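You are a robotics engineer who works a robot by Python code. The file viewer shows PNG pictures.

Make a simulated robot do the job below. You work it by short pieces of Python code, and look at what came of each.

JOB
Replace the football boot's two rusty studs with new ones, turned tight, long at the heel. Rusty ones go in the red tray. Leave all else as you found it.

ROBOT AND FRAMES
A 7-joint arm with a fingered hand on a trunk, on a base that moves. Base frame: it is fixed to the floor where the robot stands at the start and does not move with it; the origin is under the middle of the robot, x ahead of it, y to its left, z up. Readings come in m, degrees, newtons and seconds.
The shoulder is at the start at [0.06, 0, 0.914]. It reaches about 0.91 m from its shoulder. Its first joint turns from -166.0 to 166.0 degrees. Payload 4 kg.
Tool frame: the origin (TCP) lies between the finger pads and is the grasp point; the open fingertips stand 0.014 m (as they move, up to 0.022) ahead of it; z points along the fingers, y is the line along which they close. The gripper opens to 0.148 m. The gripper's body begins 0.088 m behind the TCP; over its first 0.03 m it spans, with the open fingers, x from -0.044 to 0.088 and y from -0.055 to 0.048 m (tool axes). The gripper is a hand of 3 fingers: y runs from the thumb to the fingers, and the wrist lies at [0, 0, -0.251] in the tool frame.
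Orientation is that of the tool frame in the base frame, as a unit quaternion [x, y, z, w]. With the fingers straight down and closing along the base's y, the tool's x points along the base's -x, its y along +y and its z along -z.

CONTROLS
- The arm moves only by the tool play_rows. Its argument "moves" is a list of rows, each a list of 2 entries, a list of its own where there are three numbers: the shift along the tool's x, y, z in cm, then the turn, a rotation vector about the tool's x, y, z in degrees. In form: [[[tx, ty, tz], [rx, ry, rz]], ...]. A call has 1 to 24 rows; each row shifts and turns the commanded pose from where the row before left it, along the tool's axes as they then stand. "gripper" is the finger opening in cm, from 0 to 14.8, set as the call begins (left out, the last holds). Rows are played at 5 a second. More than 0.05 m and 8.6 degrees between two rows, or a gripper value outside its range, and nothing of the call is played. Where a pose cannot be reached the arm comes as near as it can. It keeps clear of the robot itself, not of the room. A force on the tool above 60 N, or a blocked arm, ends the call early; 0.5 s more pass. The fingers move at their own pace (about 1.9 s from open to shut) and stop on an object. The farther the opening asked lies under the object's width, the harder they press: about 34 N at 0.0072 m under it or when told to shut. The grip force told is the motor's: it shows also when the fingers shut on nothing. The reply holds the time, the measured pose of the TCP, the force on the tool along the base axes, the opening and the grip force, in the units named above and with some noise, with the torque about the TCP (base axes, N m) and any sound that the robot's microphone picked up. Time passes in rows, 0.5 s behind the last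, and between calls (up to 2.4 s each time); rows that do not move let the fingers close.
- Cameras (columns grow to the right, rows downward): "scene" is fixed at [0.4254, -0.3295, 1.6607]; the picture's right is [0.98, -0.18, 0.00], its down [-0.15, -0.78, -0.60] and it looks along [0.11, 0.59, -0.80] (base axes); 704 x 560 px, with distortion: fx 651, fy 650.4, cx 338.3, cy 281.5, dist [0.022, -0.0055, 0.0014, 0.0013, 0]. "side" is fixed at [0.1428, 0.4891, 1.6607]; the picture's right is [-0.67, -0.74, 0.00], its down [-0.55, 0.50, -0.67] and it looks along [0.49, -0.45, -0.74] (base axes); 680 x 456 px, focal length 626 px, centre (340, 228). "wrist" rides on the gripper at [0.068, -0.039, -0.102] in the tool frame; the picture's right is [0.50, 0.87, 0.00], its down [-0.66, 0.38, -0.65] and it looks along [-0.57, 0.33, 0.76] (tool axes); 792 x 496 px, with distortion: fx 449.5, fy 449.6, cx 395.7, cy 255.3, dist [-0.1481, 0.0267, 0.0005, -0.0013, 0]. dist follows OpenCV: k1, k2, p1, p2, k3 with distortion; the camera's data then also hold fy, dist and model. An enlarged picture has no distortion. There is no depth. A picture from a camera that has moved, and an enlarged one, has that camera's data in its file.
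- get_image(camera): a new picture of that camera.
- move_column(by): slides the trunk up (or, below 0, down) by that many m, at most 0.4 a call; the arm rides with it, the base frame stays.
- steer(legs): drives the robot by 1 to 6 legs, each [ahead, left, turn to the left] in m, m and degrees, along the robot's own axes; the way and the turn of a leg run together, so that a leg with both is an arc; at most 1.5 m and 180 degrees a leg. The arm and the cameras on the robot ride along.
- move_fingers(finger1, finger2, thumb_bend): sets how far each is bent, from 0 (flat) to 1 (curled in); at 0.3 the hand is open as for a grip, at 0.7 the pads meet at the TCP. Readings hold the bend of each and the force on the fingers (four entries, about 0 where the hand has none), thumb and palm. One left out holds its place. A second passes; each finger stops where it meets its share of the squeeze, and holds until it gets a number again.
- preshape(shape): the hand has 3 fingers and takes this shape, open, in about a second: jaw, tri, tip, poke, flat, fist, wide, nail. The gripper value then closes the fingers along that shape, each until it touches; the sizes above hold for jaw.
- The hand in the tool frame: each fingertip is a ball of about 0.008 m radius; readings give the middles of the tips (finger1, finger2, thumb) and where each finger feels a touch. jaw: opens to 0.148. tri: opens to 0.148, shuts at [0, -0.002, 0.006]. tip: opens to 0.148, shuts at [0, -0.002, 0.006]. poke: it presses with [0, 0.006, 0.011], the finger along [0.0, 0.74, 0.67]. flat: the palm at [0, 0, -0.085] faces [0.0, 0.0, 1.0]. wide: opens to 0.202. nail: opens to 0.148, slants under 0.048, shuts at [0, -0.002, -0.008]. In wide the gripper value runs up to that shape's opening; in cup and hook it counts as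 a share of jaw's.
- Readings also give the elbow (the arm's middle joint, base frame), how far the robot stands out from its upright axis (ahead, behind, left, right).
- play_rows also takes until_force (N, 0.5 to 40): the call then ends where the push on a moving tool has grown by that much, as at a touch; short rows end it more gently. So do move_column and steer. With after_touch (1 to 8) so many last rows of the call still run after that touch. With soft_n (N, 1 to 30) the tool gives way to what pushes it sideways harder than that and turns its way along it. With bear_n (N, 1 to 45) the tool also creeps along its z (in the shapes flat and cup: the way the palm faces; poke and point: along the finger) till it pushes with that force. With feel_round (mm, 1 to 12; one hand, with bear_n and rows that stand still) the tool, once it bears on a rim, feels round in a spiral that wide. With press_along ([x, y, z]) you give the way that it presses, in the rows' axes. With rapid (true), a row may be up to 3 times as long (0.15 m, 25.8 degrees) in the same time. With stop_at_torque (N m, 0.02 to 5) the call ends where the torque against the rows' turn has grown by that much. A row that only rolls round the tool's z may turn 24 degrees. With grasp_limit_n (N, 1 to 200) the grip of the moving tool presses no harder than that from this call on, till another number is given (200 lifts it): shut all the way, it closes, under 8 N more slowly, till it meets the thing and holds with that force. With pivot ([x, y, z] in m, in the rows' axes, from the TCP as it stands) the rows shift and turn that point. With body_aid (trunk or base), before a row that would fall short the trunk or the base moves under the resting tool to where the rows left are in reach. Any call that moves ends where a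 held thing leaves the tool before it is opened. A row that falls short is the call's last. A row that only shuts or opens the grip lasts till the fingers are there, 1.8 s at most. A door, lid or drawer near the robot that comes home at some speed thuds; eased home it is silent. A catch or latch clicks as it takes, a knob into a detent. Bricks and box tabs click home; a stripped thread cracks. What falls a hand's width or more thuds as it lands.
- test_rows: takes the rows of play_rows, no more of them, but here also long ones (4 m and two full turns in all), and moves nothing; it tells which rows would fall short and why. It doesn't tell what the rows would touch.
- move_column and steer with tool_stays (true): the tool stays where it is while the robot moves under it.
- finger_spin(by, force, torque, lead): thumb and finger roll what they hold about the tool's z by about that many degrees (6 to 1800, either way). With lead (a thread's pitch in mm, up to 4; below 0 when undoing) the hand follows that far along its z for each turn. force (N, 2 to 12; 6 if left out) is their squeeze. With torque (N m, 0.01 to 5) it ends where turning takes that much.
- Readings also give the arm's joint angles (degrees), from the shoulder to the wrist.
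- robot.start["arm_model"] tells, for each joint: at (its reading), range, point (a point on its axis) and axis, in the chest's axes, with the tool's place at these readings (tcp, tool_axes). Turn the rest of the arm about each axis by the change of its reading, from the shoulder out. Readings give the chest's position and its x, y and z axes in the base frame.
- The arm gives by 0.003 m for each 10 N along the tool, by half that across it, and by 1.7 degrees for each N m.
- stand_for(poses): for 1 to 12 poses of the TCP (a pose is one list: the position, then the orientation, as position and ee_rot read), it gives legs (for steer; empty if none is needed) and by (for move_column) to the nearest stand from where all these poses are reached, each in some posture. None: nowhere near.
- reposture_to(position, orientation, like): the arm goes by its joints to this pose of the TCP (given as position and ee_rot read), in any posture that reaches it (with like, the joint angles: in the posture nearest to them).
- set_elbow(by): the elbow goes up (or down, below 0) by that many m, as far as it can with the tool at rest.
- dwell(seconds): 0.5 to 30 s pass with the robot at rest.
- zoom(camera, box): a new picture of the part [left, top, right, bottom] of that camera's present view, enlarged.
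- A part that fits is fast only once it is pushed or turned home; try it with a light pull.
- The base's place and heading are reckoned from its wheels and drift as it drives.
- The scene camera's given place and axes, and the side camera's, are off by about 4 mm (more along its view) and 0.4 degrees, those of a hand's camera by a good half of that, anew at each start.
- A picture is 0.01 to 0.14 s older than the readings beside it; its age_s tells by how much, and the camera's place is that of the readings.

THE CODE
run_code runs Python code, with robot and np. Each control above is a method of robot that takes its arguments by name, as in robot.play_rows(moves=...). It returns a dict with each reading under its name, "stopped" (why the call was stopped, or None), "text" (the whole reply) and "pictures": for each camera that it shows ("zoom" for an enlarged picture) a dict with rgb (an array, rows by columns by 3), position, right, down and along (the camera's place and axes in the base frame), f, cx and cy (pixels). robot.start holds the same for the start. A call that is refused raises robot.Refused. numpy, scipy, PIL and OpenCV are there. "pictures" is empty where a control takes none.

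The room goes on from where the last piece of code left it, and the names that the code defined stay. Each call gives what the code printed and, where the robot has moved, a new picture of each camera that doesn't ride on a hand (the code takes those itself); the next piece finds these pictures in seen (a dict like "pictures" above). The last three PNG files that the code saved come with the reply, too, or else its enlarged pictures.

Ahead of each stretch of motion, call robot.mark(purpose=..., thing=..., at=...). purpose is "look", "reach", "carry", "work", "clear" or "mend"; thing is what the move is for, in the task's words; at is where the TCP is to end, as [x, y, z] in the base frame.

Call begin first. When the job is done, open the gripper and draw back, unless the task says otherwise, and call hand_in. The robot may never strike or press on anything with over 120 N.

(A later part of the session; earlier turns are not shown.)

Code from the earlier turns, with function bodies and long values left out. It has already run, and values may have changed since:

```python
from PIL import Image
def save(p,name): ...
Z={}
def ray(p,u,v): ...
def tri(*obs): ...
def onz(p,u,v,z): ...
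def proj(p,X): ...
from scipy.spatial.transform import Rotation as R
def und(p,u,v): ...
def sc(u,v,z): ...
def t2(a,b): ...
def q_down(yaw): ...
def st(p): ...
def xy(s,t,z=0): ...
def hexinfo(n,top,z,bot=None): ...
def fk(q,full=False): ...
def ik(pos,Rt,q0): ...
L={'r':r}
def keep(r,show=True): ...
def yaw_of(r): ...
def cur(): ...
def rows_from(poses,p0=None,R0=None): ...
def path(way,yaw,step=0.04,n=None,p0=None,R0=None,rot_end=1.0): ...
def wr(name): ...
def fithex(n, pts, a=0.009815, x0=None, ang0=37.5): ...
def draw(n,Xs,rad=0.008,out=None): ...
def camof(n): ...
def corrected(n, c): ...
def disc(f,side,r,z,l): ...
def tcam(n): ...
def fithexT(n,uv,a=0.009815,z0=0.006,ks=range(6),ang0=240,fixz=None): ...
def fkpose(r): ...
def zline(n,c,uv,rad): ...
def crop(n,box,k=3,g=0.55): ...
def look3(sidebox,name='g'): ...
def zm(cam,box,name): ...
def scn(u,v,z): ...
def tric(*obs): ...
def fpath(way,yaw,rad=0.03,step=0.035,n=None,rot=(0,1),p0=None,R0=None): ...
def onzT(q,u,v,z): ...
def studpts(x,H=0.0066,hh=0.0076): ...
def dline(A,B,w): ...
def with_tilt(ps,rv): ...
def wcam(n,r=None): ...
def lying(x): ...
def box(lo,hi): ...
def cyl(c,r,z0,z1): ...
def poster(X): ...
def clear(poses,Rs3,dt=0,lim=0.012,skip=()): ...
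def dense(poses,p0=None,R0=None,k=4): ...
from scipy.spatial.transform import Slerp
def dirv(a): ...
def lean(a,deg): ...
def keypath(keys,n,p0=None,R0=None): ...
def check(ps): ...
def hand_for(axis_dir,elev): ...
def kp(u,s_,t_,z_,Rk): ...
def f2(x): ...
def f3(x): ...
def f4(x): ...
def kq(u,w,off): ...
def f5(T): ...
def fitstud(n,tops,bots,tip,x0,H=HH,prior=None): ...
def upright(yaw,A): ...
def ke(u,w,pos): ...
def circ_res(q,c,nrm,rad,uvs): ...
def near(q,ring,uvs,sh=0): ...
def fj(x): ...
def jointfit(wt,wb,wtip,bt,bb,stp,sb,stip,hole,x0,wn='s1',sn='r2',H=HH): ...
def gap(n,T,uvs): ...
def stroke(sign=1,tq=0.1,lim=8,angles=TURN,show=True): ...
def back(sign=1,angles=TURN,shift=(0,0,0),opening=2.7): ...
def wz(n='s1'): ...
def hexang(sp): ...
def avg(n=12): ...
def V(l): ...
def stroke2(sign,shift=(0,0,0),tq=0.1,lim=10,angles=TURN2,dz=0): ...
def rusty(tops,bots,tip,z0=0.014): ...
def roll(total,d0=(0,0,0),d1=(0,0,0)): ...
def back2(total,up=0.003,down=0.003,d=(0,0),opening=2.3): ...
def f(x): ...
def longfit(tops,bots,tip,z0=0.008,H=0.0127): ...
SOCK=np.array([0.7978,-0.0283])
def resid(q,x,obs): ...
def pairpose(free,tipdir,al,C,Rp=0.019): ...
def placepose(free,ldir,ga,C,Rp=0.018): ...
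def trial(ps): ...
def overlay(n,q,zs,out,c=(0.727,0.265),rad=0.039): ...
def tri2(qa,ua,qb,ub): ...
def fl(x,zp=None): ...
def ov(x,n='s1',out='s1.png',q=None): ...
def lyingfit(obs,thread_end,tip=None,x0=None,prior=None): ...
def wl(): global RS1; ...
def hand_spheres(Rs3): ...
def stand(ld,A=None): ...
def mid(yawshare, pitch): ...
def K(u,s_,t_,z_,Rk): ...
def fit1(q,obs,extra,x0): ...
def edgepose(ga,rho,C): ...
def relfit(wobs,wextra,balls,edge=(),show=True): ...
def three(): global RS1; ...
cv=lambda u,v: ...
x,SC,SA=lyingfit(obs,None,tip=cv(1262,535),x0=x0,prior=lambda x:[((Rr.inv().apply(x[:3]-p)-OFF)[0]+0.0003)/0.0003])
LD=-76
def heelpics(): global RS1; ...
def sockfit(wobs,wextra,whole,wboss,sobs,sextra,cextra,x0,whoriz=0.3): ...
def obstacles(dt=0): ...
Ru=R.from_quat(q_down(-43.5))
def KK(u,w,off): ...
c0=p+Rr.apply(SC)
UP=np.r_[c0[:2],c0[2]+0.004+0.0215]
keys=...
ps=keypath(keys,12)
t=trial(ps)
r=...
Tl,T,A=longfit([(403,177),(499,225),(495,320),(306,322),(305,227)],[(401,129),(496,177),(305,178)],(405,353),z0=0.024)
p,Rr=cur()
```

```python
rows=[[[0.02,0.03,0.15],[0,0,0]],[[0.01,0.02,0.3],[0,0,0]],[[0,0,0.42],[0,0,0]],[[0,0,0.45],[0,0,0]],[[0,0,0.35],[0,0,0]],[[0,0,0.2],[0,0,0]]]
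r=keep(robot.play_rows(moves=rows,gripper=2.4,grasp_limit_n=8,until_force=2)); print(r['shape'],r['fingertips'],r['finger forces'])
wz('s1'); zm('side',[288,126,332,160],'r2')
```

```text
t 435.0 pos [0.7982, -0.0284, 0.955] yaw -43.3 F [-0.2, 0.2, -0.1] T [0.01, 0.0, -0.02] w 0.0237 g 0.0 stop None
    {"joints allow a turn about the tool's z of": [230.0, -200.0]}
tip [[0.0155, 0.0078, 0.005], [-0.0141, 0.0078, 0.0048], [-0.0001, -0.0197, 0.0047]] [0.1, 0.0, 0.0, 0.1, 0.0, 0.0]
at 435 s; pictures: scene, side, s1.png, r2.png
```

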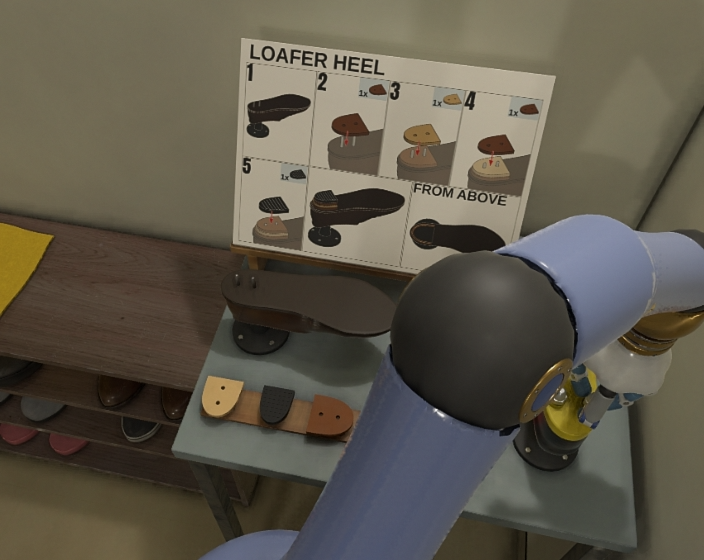

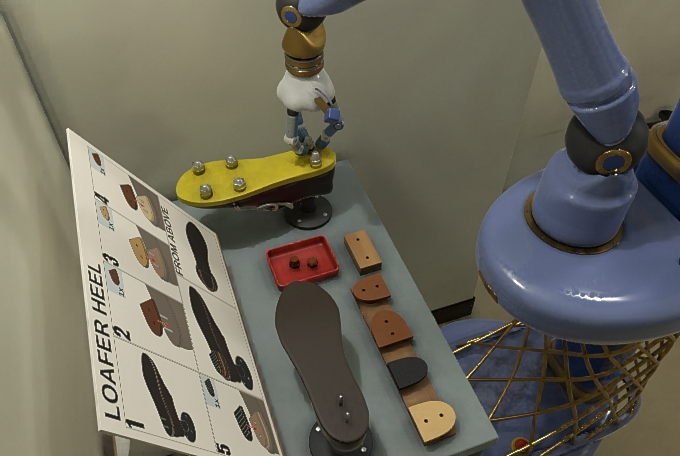

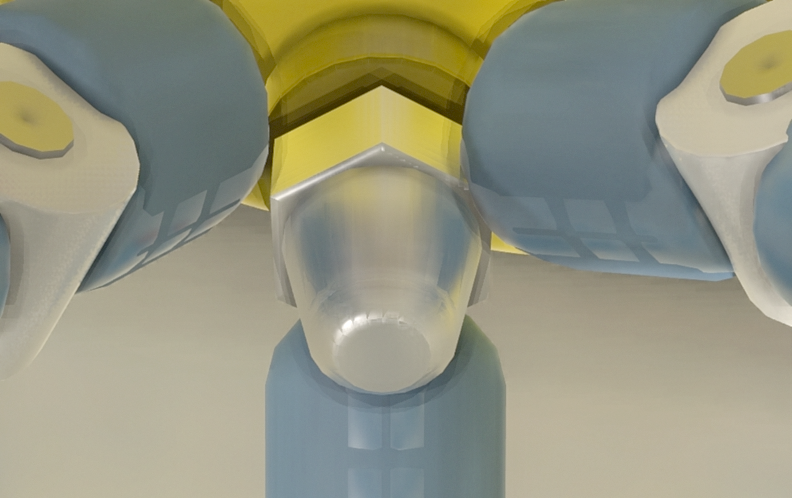

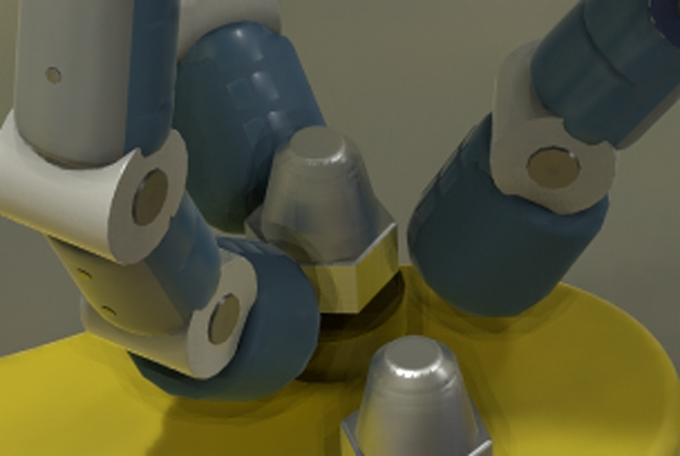

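```python
Tl,T,A=longfit([(384,144),(272,199),(277,299),(486,300)],[(382,85),(274,138)],(382,352),z0=0.005)
G0=gap('s1',Tl,[(378,57),(320,70),(440,70),(285,95),(465,88)]); print('gap',G0)
Z['r0']=Z['r2']
```

```text
upright fit T [ 0.0002 -0.0015  0.0026] hexang 46.3 [-1.4 -0.5 -0.9 -1.9 -1.5 -1.3  1.4 -1.4  0.5  1.8  2.   1.4 -0.   1.9]
free fit T [ 0.0002 -0.0015  0.0026] A [-0.0069 -0.0037  1.    ] [-1.  -0.8 -0.8 -2.  -1.9 -1.   1.  -1.3  0.2  2.   1.4  1.6  1.   1.4]
gap (np.float64(0.0032189624054707183), array([ 1. ,  1.4, -0.2,  0.5, -3.3]))
at 435 s; pictures: none, as the robot has not moved
```

```python
robot.mark(purpose='work',thing='long new stud',at=[0.798,-0.0285,0.955])
rows=[[[-0.04,-0.09,-0.05],[0,0,0]],[[0,0,0],[0,0,0]]]
r=keep(robot.play_rows(moves=rows,gripper=0,grasp_limit_n=7)); print(r['fingertips'],r['finger forces'])
rows=[[[0,0,0],[0,0,a]] for a in [6,12,18,24,24,24,24,19.5]]
try:
    r=keep(robot.play_rows(moves=rows,bear_n=1.5,stop_at_torque=0.12))
except robot.Refused as e:
    print('refused',e); r=keep(robot.play_rows(moves=[[[0,0,0.05],[0,0,6]]]+rows[1:],stop_at_torque=0.12))
print(r['fingertips'],r['finger forces'],r.get('heard'))
wz('s1'); zm('side',[288,126,332,160],'r2')
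```

```text
t 435.9 pos [0.7984, -0.0294, 0.9549] yaw -43.3 F [-1.1, 2.0, 0.3] T [0.01, -0.02, 0.01] w 0.0124 g 4.9 stop None
    {'touch': [[0.0076, 0.005, 0.0063], [-0.0072, 0.004, 0.0069], [0.0001, -0.0073, 0.0052]], "joints allow a turn about the tool's z of": [230.0, -200.0]}
[[0.0134, 0.0078, 0.0057], [-0.0124, 0.0071, 0.0061], [-0.0005, -0.0148, 0.0061]] [3.4, 3.0, 0.0, 0.0, 2.6, 0.0]
t 438.0 pos [0.7982, -0.0297, 0.9546] yaw 164.6 F [-0.8, 1.6, 1.3] T [0.03, 0.0, 0.02] w 0.0136 g 5.5 stop None
    {'touch': [[0.0076, 0.0041, 0.0058], [-0.0085, 0.0032, 0.004], [-0.0001, -0.0092, 0.0068]], "joints allow a turn about the tool's z of": [80.0, -360.0]}
[[0.0118, 0.0064, 0.0062], [-0.0128, 0.0068, 0.0058], [-0.0005, -0.0148, 0.0061]] [6.7, 5.9, 0.0, 0.0, 7.2, 0.1] None
at 438 s; pictures: scene, side, s1.png, r2.png
```

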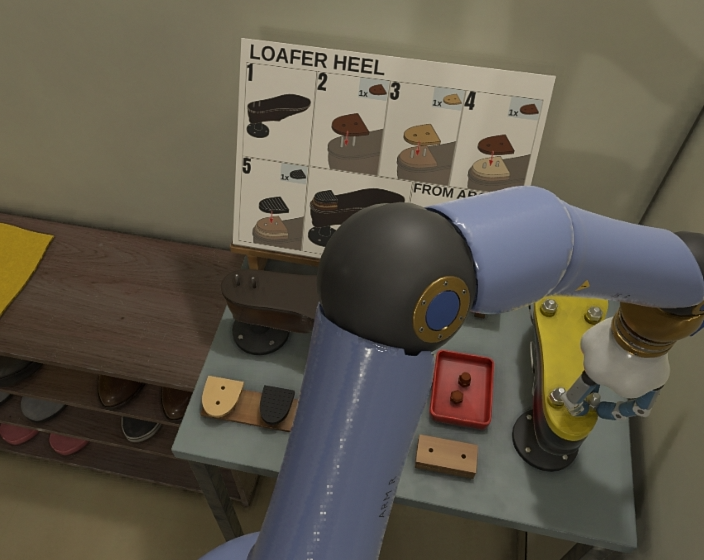

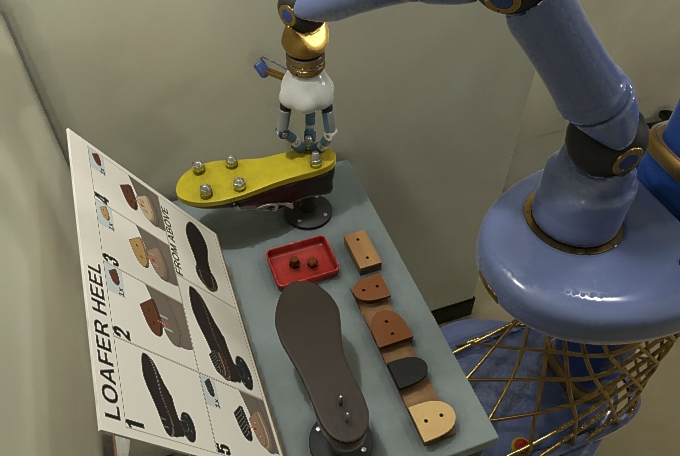

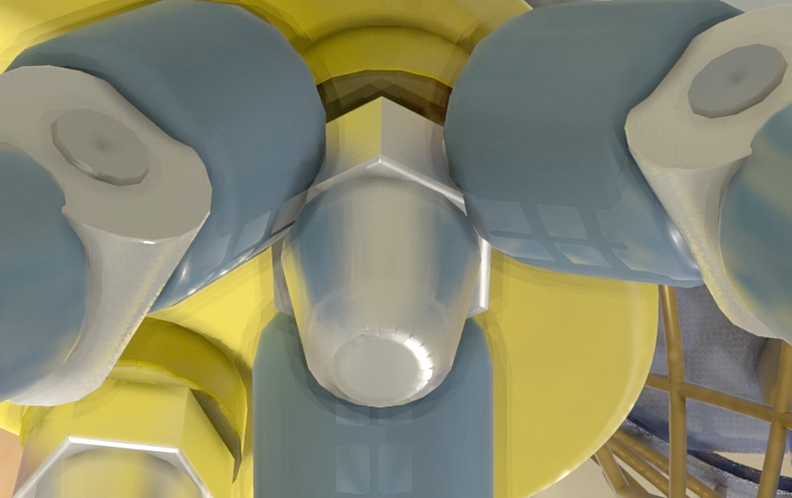

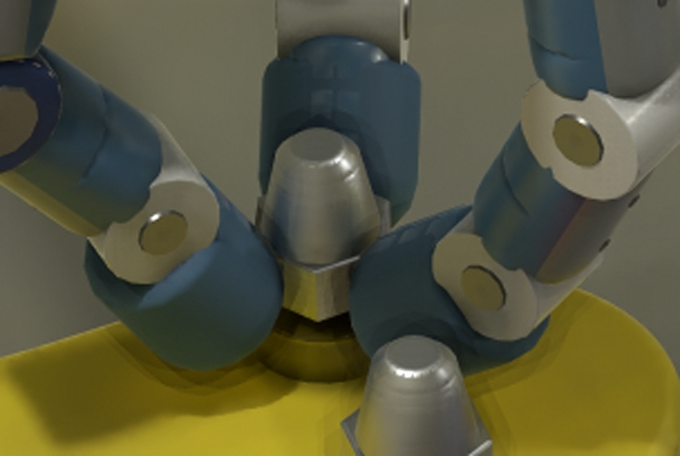

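```python
TURN3=[18]+[24]*6+[18]
back2(-173.4,0.008,0.0082,(-0.0003,0.0006)); print(L['r']['fingertips'])
for k in range(3):
    r=stroke2(+1,tq=0.12,lim=8,angles=TURN3); print(r['fingertips'])
    if r['stopped'] or k==2: break
    back2(-180,0.008,0.00825); print(L['r']['fingertips'],L['r']['finger forces'])
wz('s1'); zm('side',[288,126,332,160],'r2')
```

```text
back t 441.2 -21.3 [0.7976, -0.0301, 0.954] [0.3, -0.5, -0.4] None
[[0.0166, 0.0099, 0.0056], [-0.0155, 0.0083, 0.0051], [0.0003, -0.0189, 0.0066]]
t 444.1 yaw 157.9 pos [0.798, -0.0292, 0.9529] F [0.2, 1.3, 0.1] T [0.01, 0.0, 0.01] w 0.0136 [6.9, 7.4, 0.0, 0.0, 7.6, 0.0] None None
[[0.0124, 0.0066, 0.007], [-0.013, 0.0059, 0.0057], [-0.0007, -0.0147, 0.0045]]
  back t 447.5 -21.8 [0.7974, -0.0291, 0.9526] [0.1, 0.1, -0.4] None
[[0.0164, 0.0098, 0.0066], [-0.0172, 0.0086, 0.0069], [0.0006, -0.0191, 0.0064]] [0.0, 0.0, 0.0, 0.0, 0.0, 0.0]
t 450.0 yaw 158.1 pos [0.7995, -0.0283, 0.9518] F [3.3, -0.9, 0.3] T [0.03, -0.05, 0.05] w 0.013 [7.7, 7.3, 0.1, 0.0, 8.3, 0.0] None None
[[0.0125, 0.0073, 0.0053], [-0.0132, 0.0075, 0.0056], [0.0007, -0.0139, 0.0068]]
  back t 453.2 -21.6 [0.7992, -0.0284, 0.9515] [1.3, -0.4, 0.6] None
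[[0.0169, 0.0086, 0.0056], [-0.0159, 0.0099, 0.0053], [-0.0004, -0.0203, 0.0063]] [0.0, 0.0, 0.0, 0.0, 0.0, 0.0]
t 456.1 yaw 158.1 pos [0.799, -0.0283, 0.9521] F [3.6, 1.5, 0.9] T [-0.02, -0.08, 0.05] w 0.015 [7.9, 6.2, 0.0, 0.1, 6.6, 0.1] None None
[[0.0115, 0.0059, 0.0043], [-0.0121, 0.0053, 0.0053], [-0.0008, -0.0136, 0.0053]]
at 456 s; pictures: scene, side, s1.png, r2.png
```

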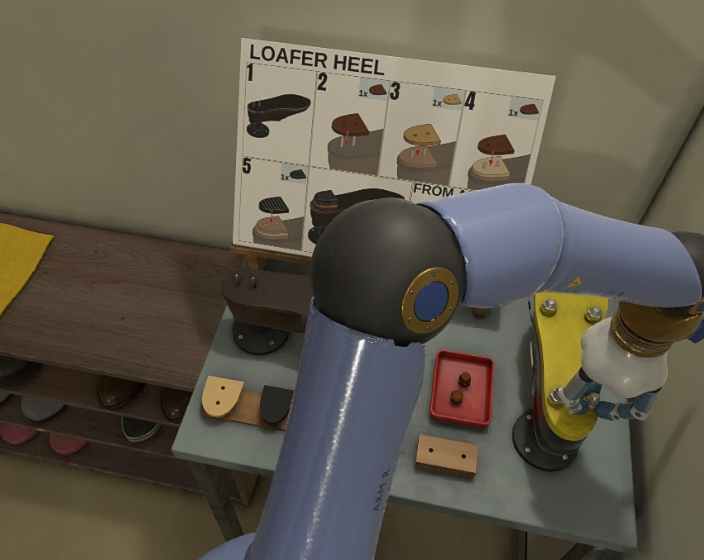

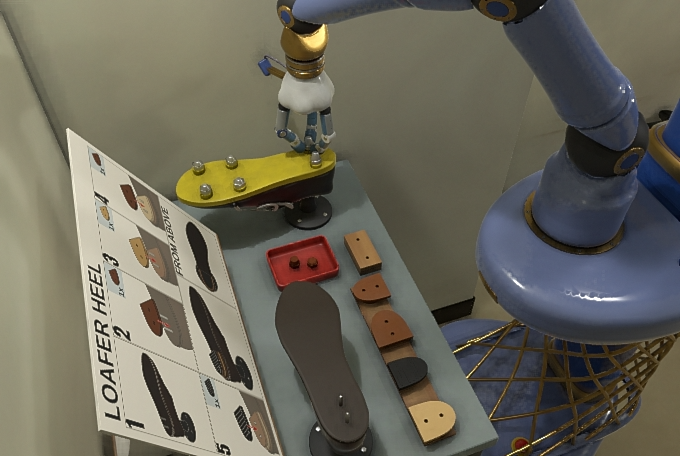

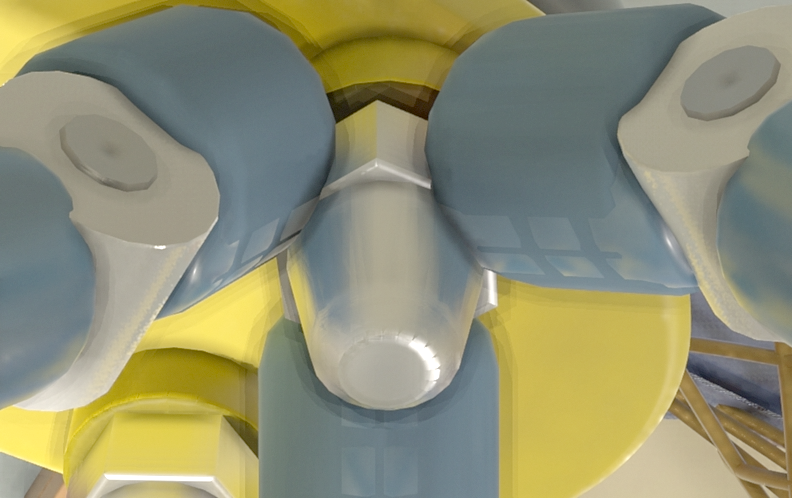

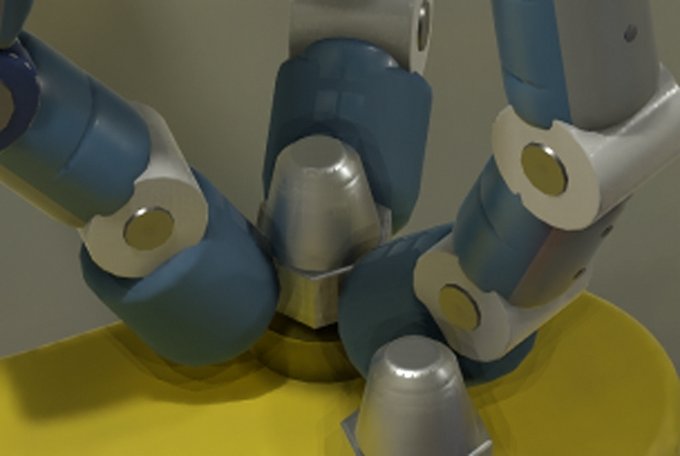

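```python
print(L['r']['touch'],L['r']['joint angles'])
Tl,T,A=longfit([(377,160),(497,306),(284,312)],[(378,101)],(385,370),z0=0.004)
print('gap',gap('s1',Tl,[(385,81),(345,88),(425,87)]))
p,Rr=cur(); print('stud-TCP',Rr.apply(Tl),Rr.inv().apply([0,0,-1]))
```

```text
[[0.0083, 0.0036, 0.0098], [-0.0075, 0.0026, 0.0053], [0.0002, -0.0086, 0.0057]] [-0.9, 33.4, -50.6, 101.3, 30.0, 59.6, 118.9]
upright fit T [-0.0005 -0.0008  0.0022] hexang 11.4 [ 1.  -1.9 -2.1  0.2 -0.1  4.   0.1 -0.1  1.  -1.9]
free fit T [-0.0007 -0.0007  0.0025] A [ 0.0274 -0.003   0.9996] [ 0.6 -0.5 -1.8 -1.1  0.9  1.9  0.9 -0.8 -0.6  0.5]
gap (np.float64(0.0017011780138785643), array([ 0.8, -0.8, -0.1]))
stud-TCP [-0.0002  0.0009 -0.0022] [0.0031 0.0055 1.    ]
at 456 s; pictures: none, as the robot has not moved
```

```python
for k in range(3):
    back2(-180,0.008,0.0062 if k==0 else 0.0083,(0.0003,0.0003) if k==0 else (0,0)); print(L['r']['fingertips'],L['r']['finger forces'])
    r=stroke2(+1,tq=0.12,lim=8,angles=TURN3); print(r['fingertips'],r.get('touch'),r['joint angles'])
    if r['stopped']: break
wz('s1'); zm('side',[288,126,332,160],'r2')
```

```text
back t 459.2 -21.3 [0.799, -0.0286, 0.9559] [-0.7, 0.7, 0.3] None
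[[0.0172, 0.0095, 0.0054], [-0.0176, 0.0089, 0.0044], [0.0, -0.019, 0.0052]] [0.1, 0.0, 0.0, 0.0, 0.1, 0.1]
t 462.1 yaw 157.9 pos [0.7989, -0.0283, 0.9554] F [-1.1, 2.4, 0.1] T [0.02, 0.04, 0.04] w 0.0125 [5.6, 6.1, 0.0, 0.0, 7.7, 0.0] None None
[[0.0123, 0.0066, 0.0056], [-0.0131, 0.0073, 0.0063], [-0.0002, -0.0143, 0.0059]] [[0.0075, 0.0052, 0.0062], [-0.0084, 0.0038, 0.0061], [0.0004, -0.008, 0.0064]] [-1.1, 33.7, -51.3, 100.8, 30.5, 60.5, 118.8]
  back t 465.2 -21.7 [0.7981, -0.0275, 0.9548] [0.0, 0.0, -0.3] None
[[0.0159, 0.0092, 0.0068], [-0.0177, 0.0097, 0.0054], [-0.0003, -0.0198, 0.0058]] [0.0, 0.0, 0.0, 0.1, 0.0, 0.1]
t 468.1 yaw 158.2 pos [0.7977, -0.0288, 0.954] F [-1.3, -0.1, 0.0] T [-0.02, 0.03, 0.01] w 0.0121 [7.2, 7.2, 0.0, 0.0, 7.2, 0.0] None None
[[0.0122, 0.0083, 0.0063], [-0.0123, 0.0067, 0.0059], [0.0001, -0.0132, 0.0067]] [[0.0066, 0.0051, 0.0065], [-0.0069, 0.0042, 0.0056], [0.0, -0.008, 0.006]] [-1.5, 34.1, -51.9, 100.8, 30.9, 60.6, 118.4]
  back t 471.4 -21.4 [0.7994, -0.0293, 0.9542] [0.1, -0.5, -0.1] None
[[0.0166, 0.0104, 0.0062], [-0.0169, 0.0099, 0.0064], [0.0002, -0.0205, 0.0062]] [0.0, 0.1, 0.0, 0.0, 0.0, 0.1]
t 474.3 yaw 158.2 pos [0.7979, -0.0289, 0.9536] F [-0.3, 1.3, 1.8] T [0.03, 0.0, 0.05] w 0.0122 [8.7, 6.9, 0.0, 0.1, 8.2, 0.1] None None
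[[0.0128, 0.0068, 0.0068], [-0.0121, 0.0069, 0.0071], [-0.0005, -0.0143, 0.0063]] [[0.0087, 0.0046, 0.0071], [-0.0082, 0.0037, 0.0061], [-0.0004, -0.0087, 0.0059]] [-2.0, 34.2, -52.5, 101.1, 31.4, 60.4, 117.9]
at 474 s; pictures: scene, side, s1.png, r2.png
```

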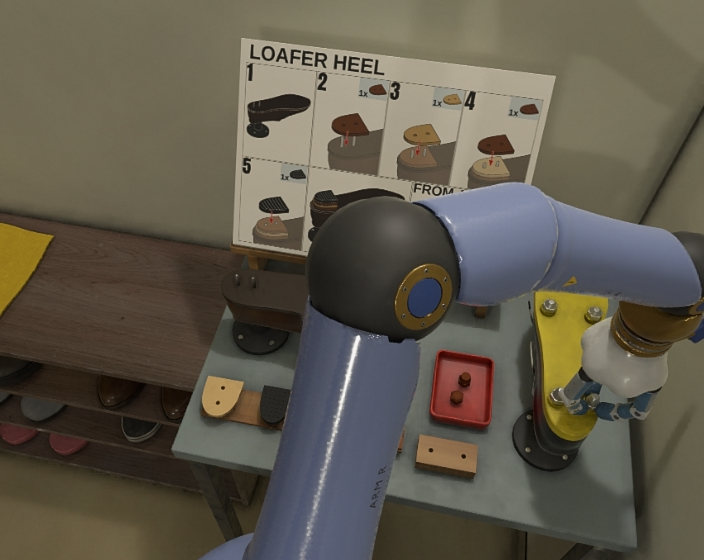

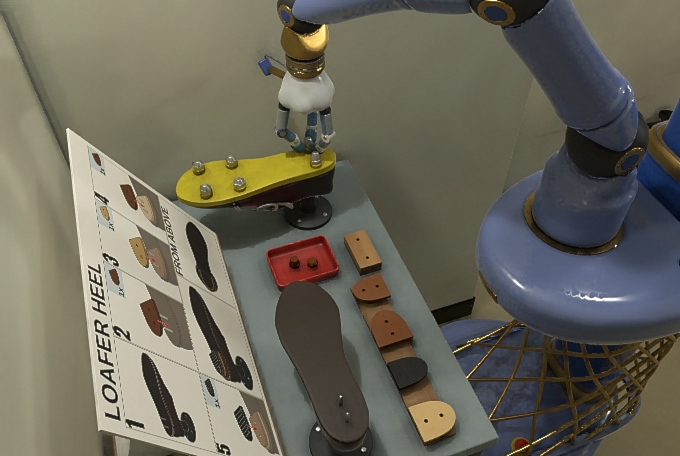

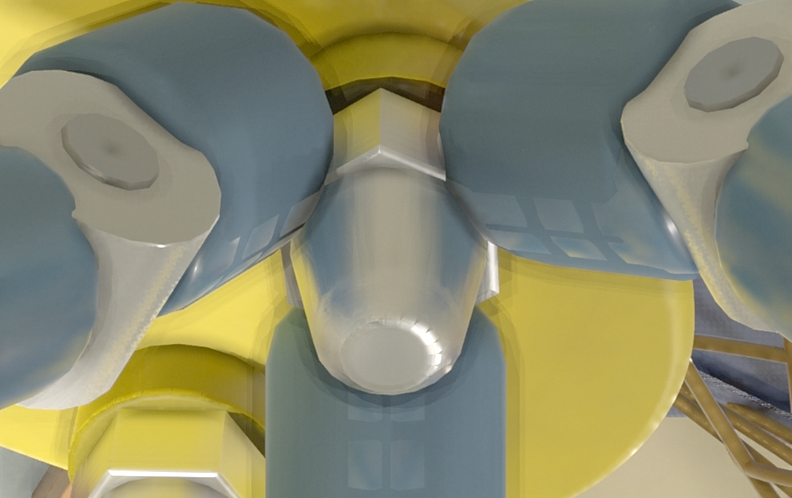

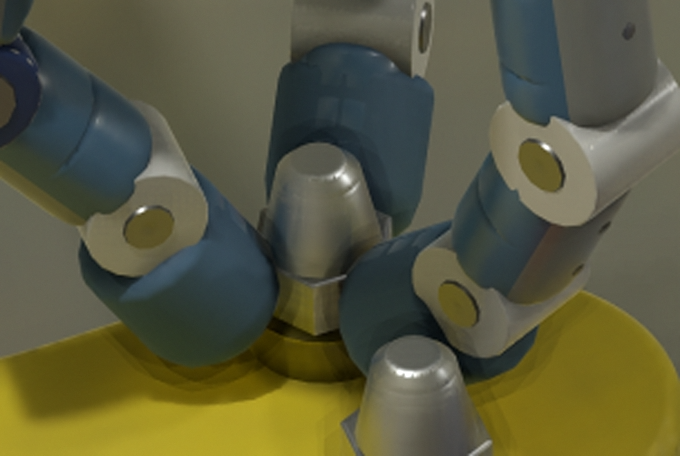

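```python
Tl,T,A=longfit([(380,148),(498,292),(289,302)],[(380,88)],(385,355),z0=0.004)
print('gap',gap('s1',Tl,[(385,77),(345,84),(425,82)]))
back2(-180,0.008,0.0083); print(L['r']['fingertips'],L['r']['finger forces'])
r=stroke2(+1,tq=0.11,lim=10,angles=[12,18,18,18,16,14,12,12,12,12,12,12,12]); print(r['fingertips'],r.get('touch'))
wz('s1'); zm('side',[288,126,332,160],'r2')
```

```text
upright fit T [-0.0004 -0.0007  0.0037] hexang 12.0 [-0.5 -2.3 -1.3  0.7 -1.6  1.8 -0.4  1.5  3.5 -1.5]
free fit T [-0.0004 -0.0006  0.004 ] A [0.0293 0.006  0.9996] [-1.2 -1.1 -0.4 -0.1  0.  -0.3  0.9  0.8  0.6  0.6]
gap (np.float64(0.0006585495077293425), array([ 0.4, -0.4, -0. ]))
  back t 477.6 -21.3 [0.7981, -0.0291, 0.9537] [-0.6, 0.4, 0.2] None
[[0.017, 0.0095, 0.0055], [-0.017, 0.0096, 0.006], [-0.0004, -0.019, 0.0061]] [0.0, 0.0, 0.0, 0.0, 0.0, 0.1]
t 481.5 yaw 158.4 pos [0.7986, -0.0295, 0.9542] F [0.5, -0.6, 1.0] T [-0.03, 0.09, 0.08] w 0.012 [7.4, 11.3, 0.0, 0.1, 10.5, 0.0] None None
[[0.0115, 0.0067, 0.0051], [-0.0106, 0.0075, 0.0044], [0.0005, -0.0137, 0.0061]] [[0.0072, 0.0036, 0.0049], [-0.009, 0.0033, 0.0125], [-0.0002, -0.0091, 0.0056]]
at 482 s; pictures: scene, side, s1.png, r2.png
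```

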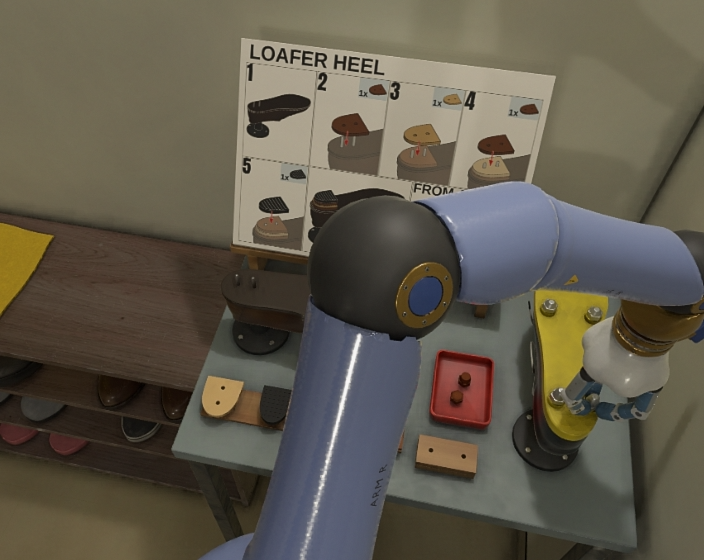

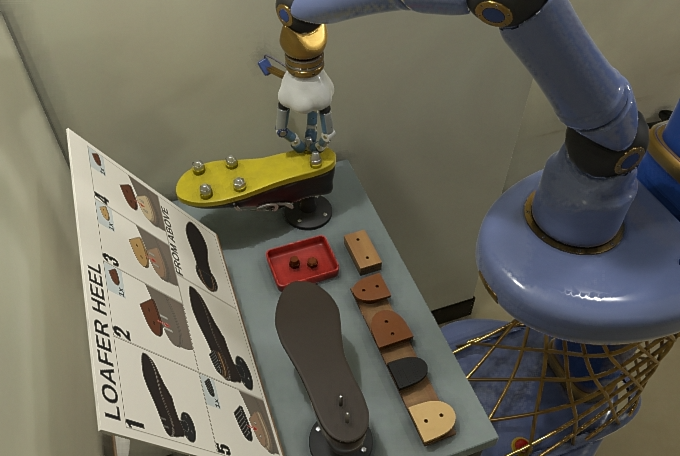

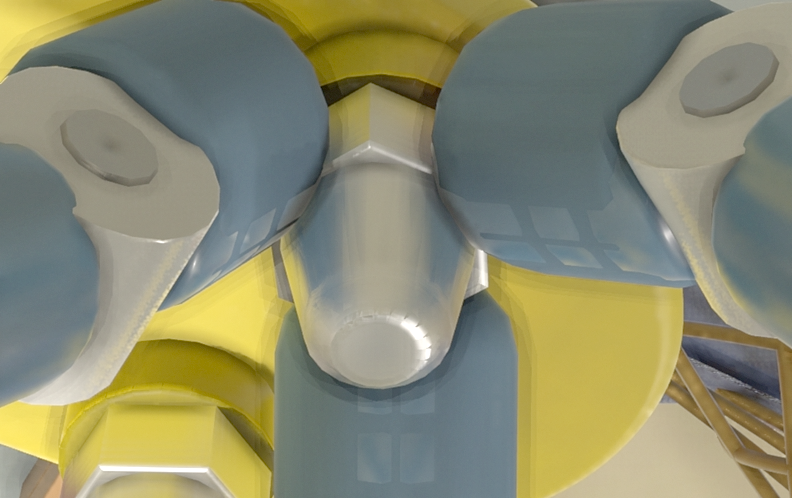

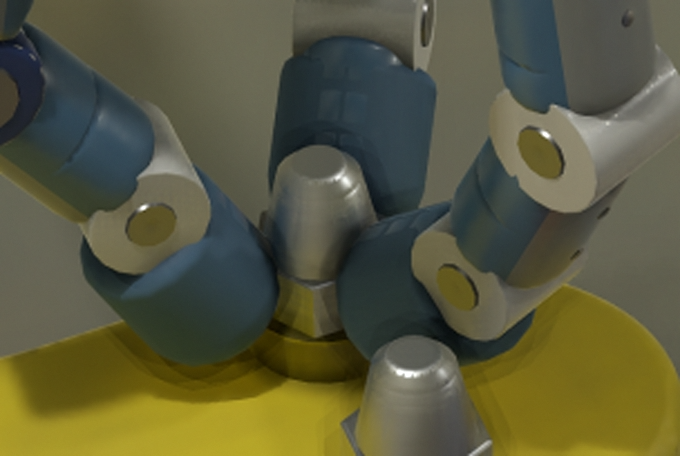

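```python
Tl,T,A=longfit([(370,142),(488,286),(281,297)],[(371,83)],(378,349),z0=0.004)
print('gap',gap('s1',Tl,[(380,74),(340,81),(420,80)]))
back2(-180,0.008,0.0076); print(L['r']['fingertips'],L['r']['finger forces'])
r=stroke2(+1,tq=0.12,lim=10,angles=[8]+[10]*17); print(r['fingertips'],r.get('touch'))
wz('s1'); zm('side',[288,126,332,160],'r2')
```

```text
upright fit T [-0.0006 -0.0013  0.0044] hexang 12.4 [ 0.1 -1.8  0.2  0.8 -1.3  1.5 -0.4  1.6  1.3 -1.8]
free fit T [-0.0008 -0.0012  0.0047] A [ 0.0236 -0.0039  0.9997] [-0.2 -0.5  0.4 -0.3 -0.5 -0.3  0.1  0.9  0.1  0.2]
gap (np.float64(0.0003088538966497332), array([ 0.8, -1.1,  0.3]))
  back t 484.8 -21.0 [0.7982, -0.0296, 0.9537] [-0.3, 0.3, -0.3] None
[[0.0153, 0.0094, 0.0064], [-0.0169, 0.0099, 0.0059], [0.0003, -0.0203, 0.0062]] [0.0, 0.0, 0.1, 0.0, 0.0, 0.0]
t 487.2 yaw -61.6 pos [0.7993, -0.031, 0.9538] F [-0.3, -0.7, -0.6] T [0.01, 0.0, 0.15] w 0.0128 [10.6, 9.4, 0.0, 0.0, 10.9, 0.1] stopped in row 7: the torque grew by the amount asked; the commanded pose is now the measured one None
[[0.0136, 0.0063, 0.0062], [-0.0113, 0.0082, 0.005], [-0.0002, -0.0143, 0.0059]] [[0.0091, 0.0051, 0.006], [-0.0067, 0.0044, 0.0053], [0.002, -0.0087, 0.0051]]
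at 487 s; pictures: scene, side, s1.png, r2.png
```

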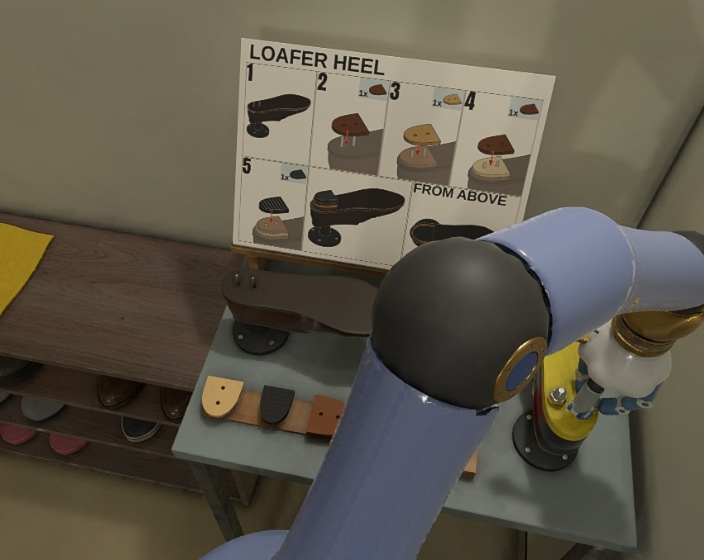

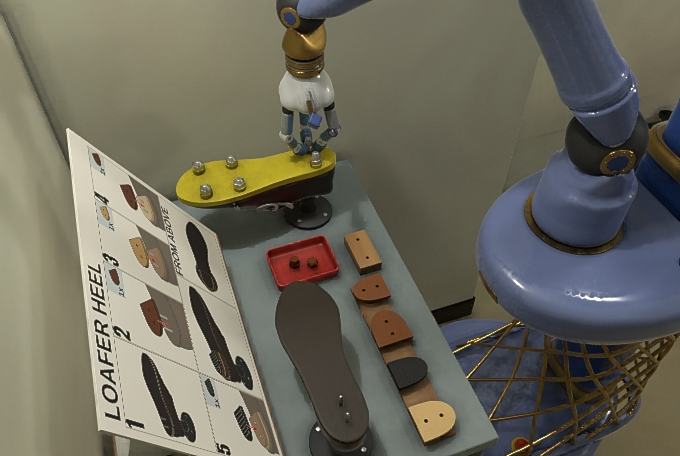

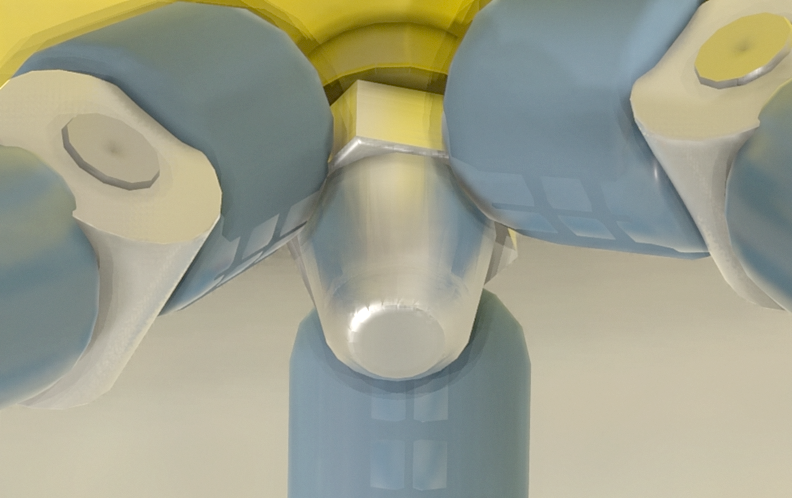

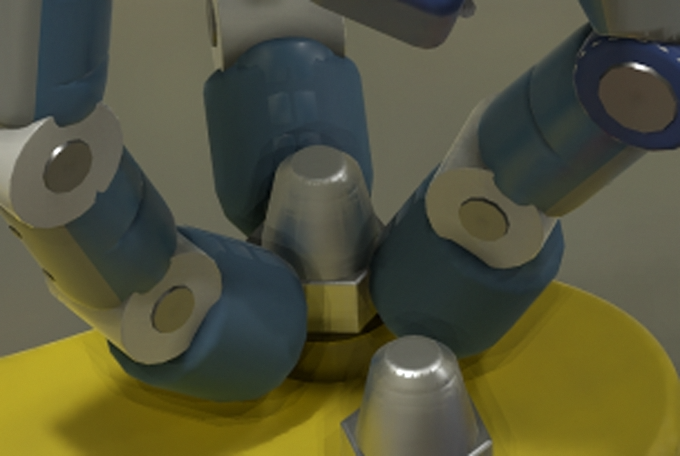

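```python
Tl,T,A=longfit([(358,137),(518,258)],[(358,80)],(396,340),z0=0.005); Z['r0']=Z['r2']
robot.mark(purpose='work',thing='long new stud',at=[0.7985,-0.029,0.9535])
r=keep(robot.play_rows(moves=[[[0,0,0],[0,0,0]]]*2+[[[0,0,0],[0,0,3]]]*9,gripper=0,grasp_limit_n=28,stop_at_torque=0.2)); print(r['fingertips'],r['finger forces'],r.get('heard'))
wz('s1'); zm('side',[288,126,332,160],'r2')
```

```text
upright fit T [ 0.0012 -0.0008  0.0035] hexang 46.0 [-0.8 -0.8 -1.1  0.1  0.3  0.2  1.5  0.5]
free fit T [ 0.0011 -0.0007  0.0037] A [0.0059 0.0068 1.    ] [-1.  -0.6 -0.5 -0.1  0.9  0.3  0.5  0.4]
t 488.8 pos [0.7988, -0.0292, 0.9525] yaw -67.6 F [1.1, -1.3, 0.3] T [0.19, 0.02, 0.32] w 0.0138 g 28.2 stop stopped in row 6: the torque grew by the amount asked; the commanded pose is now the measured one
    {'touch': [[0.0098, 0.0053, 0.0105], [-0.0062, 0.005, 0.0034], [0.0021, -0.0095, 0.0048]], "joints allow a turn about the tool's z of": [210.0, -230.0], 'stopped in row 6': 'the torque grew by the amount asked; the commanded pose is now the measured one'}
[[0.0122, 0.0037, 0.0051], [-0.0077, 0.0092, 0.0036], [0.0001, -0.0121, 0.0047]] [27.9, 24.7, 0.0, 0.0, 30.3, 0.1] None
at 489 s; pictures: scene, side, s1.png, r2.png
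```

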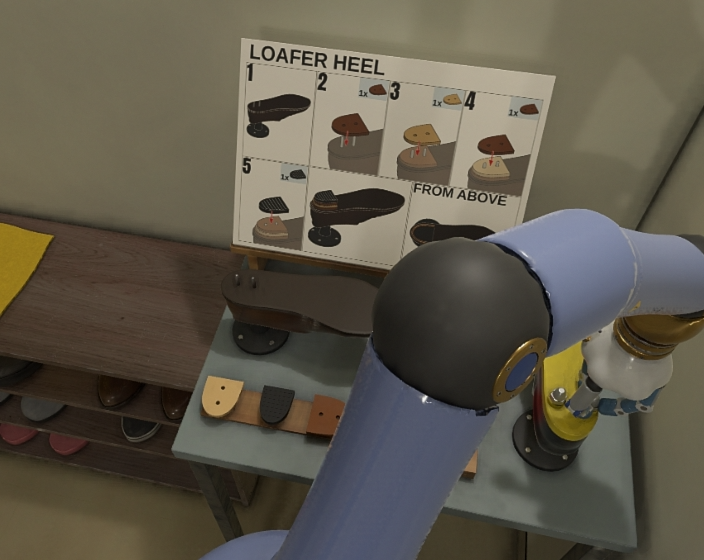

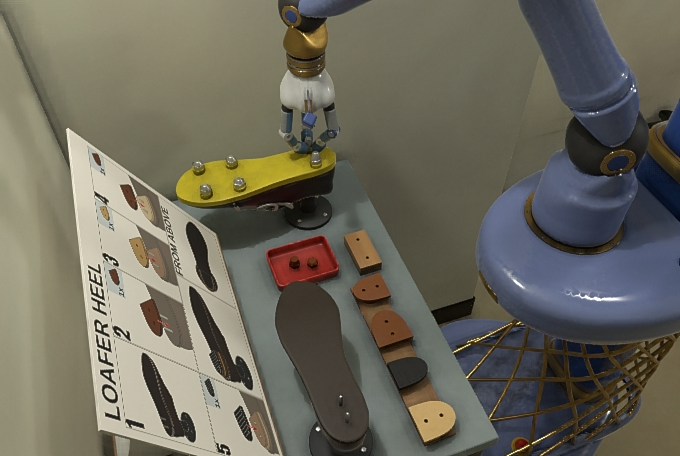

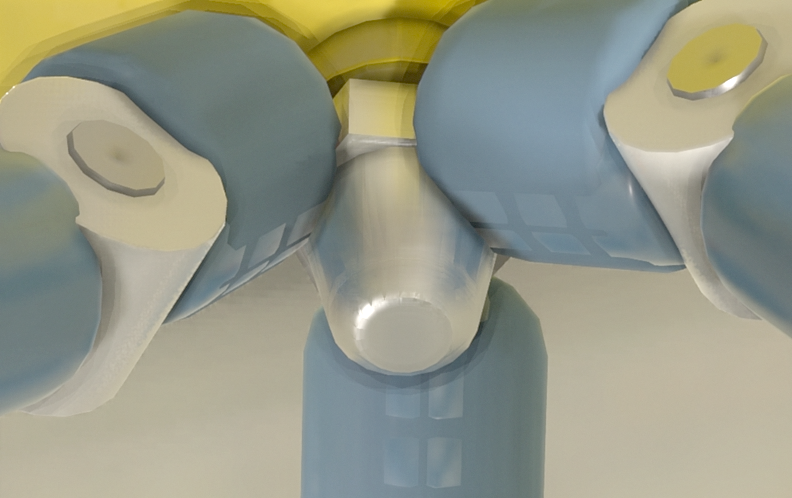

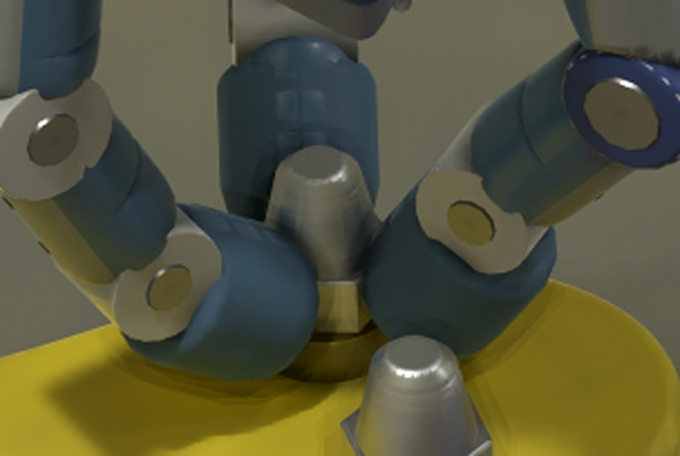

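```python
Z['r1']=Z['r2']
r=keep(robot.play_rows(moves=[[[0,0,0],[0,0,2.5]]]*4,stop_at_torque=0.09)); print(r['fingertips'],r['finger forces'],r.get('heard'))
zm('side',[288,126,332,160],'r2')
Image.fromarray(np.hstack([crop(n,(270,240,410,390),3.5,0.6) for n in ['r0','r1','r2']])).save('s3.png')
```

```text
t 489.7 pos [0.7988, -0.0293, 0.9524] yaw -68.9 F [0.8, -1.2, 0.6] T [0.21, 0.05, 0.36] w 0.0138 g 28.1 stop stopped in row 3: the torque grew by the amount asked; the commanded pose is now the measured one
    {'touch': [[0.0096, 0.0056, 0.0111], [-0.0066, 0.005, 0.0046], [0.0022, -0.0097, 0.0045]], "joints allow a turn about the tool's z of": [210.0, -230.0], 'stopped in row 3': 'the torque grew by the amount asked; the commanded pose is now the measured one'}
[[0.0122, 0.0037, 0.0051], [-0.0086, 0.0076, 0.0037], [0.0001, -0.0121, 0.0047]] [28.8, 27.0, 0.0, 0.1, 31.7, 0.1] None
at 490 s; pictures: scene, side, r2.png, s3.png
```

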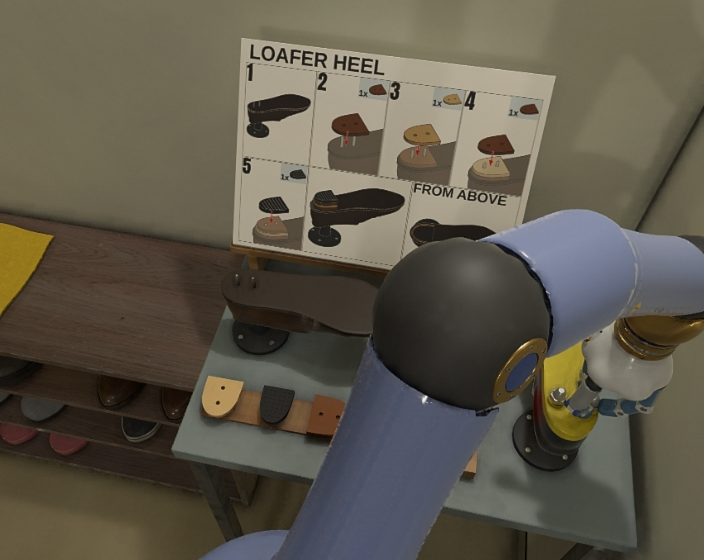

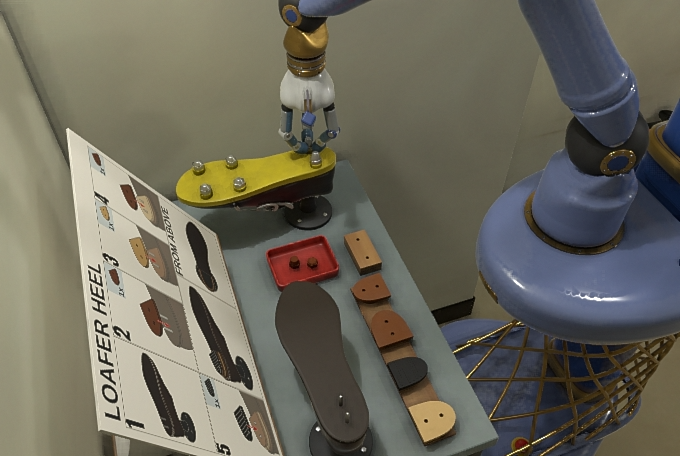

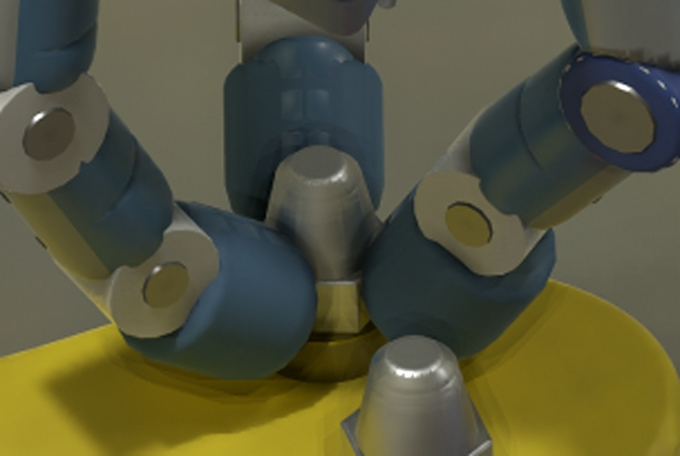

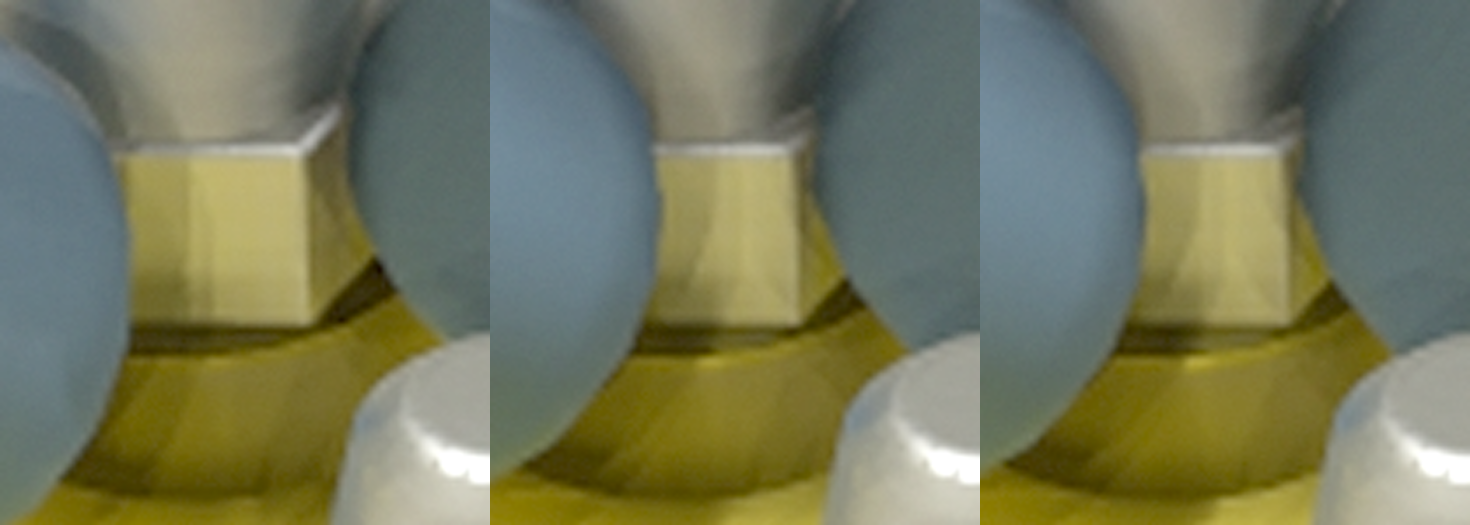

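```python
p,Rr=cur(); END=xy(0.672,0.19,1.07)
ps=fpath([p+[0,0,0.06],END],yaw_of(L['r']),rad=0.04,n=9)
rows=[[[0,0,0],[0,0,0]]]+rows_from(ps); t=robot.test_rows(moves=rows)['text']; print(t[:30]); clear(dense(ps),0.026,dt=0.001,lim=0.01,skip=('newH','newC','newT'))
if t.startswith('every'):
    robot.mark(purpose='clear',thing='long new stud',at=[float(v) for v in END])
    r=keep(robot.play_rows(moves=rows,gripper=3.6)); print(r['fingertips'],r.get('heard'))
zm('side',[165,120,345,240],'f1'); zm('side',[288,130,338,176],'f2'); zm('side',[255,215,400,312],'f3')
```

```text
every row is in reach
fingerti
{'bootR': (np.float64(7.4), 'f10', 0), 'heelL': (np.float64(8.1), 'th0', 0), 'bootH': (np.float64(6.2), 'th0', 0)}
t 493.0 pos [0.6942, -0.0795, 1.0714] yaw -69.5 F [0.6, -0.5, 0.1] T [0.02, 0.02, -0.01] w 0.0363 g 0.1 stop None
    {"joints allow a turn about the tool's z of": [150.0, -180.0]}
[[0.0216, 0.0121, 0.0059], [-0.0213, 0.0134, 0.006], [0.0009, -0.0258, 0.0066]] None
at 493 s; pictures: scene, side, f1.png, f2.png, f3.png
```

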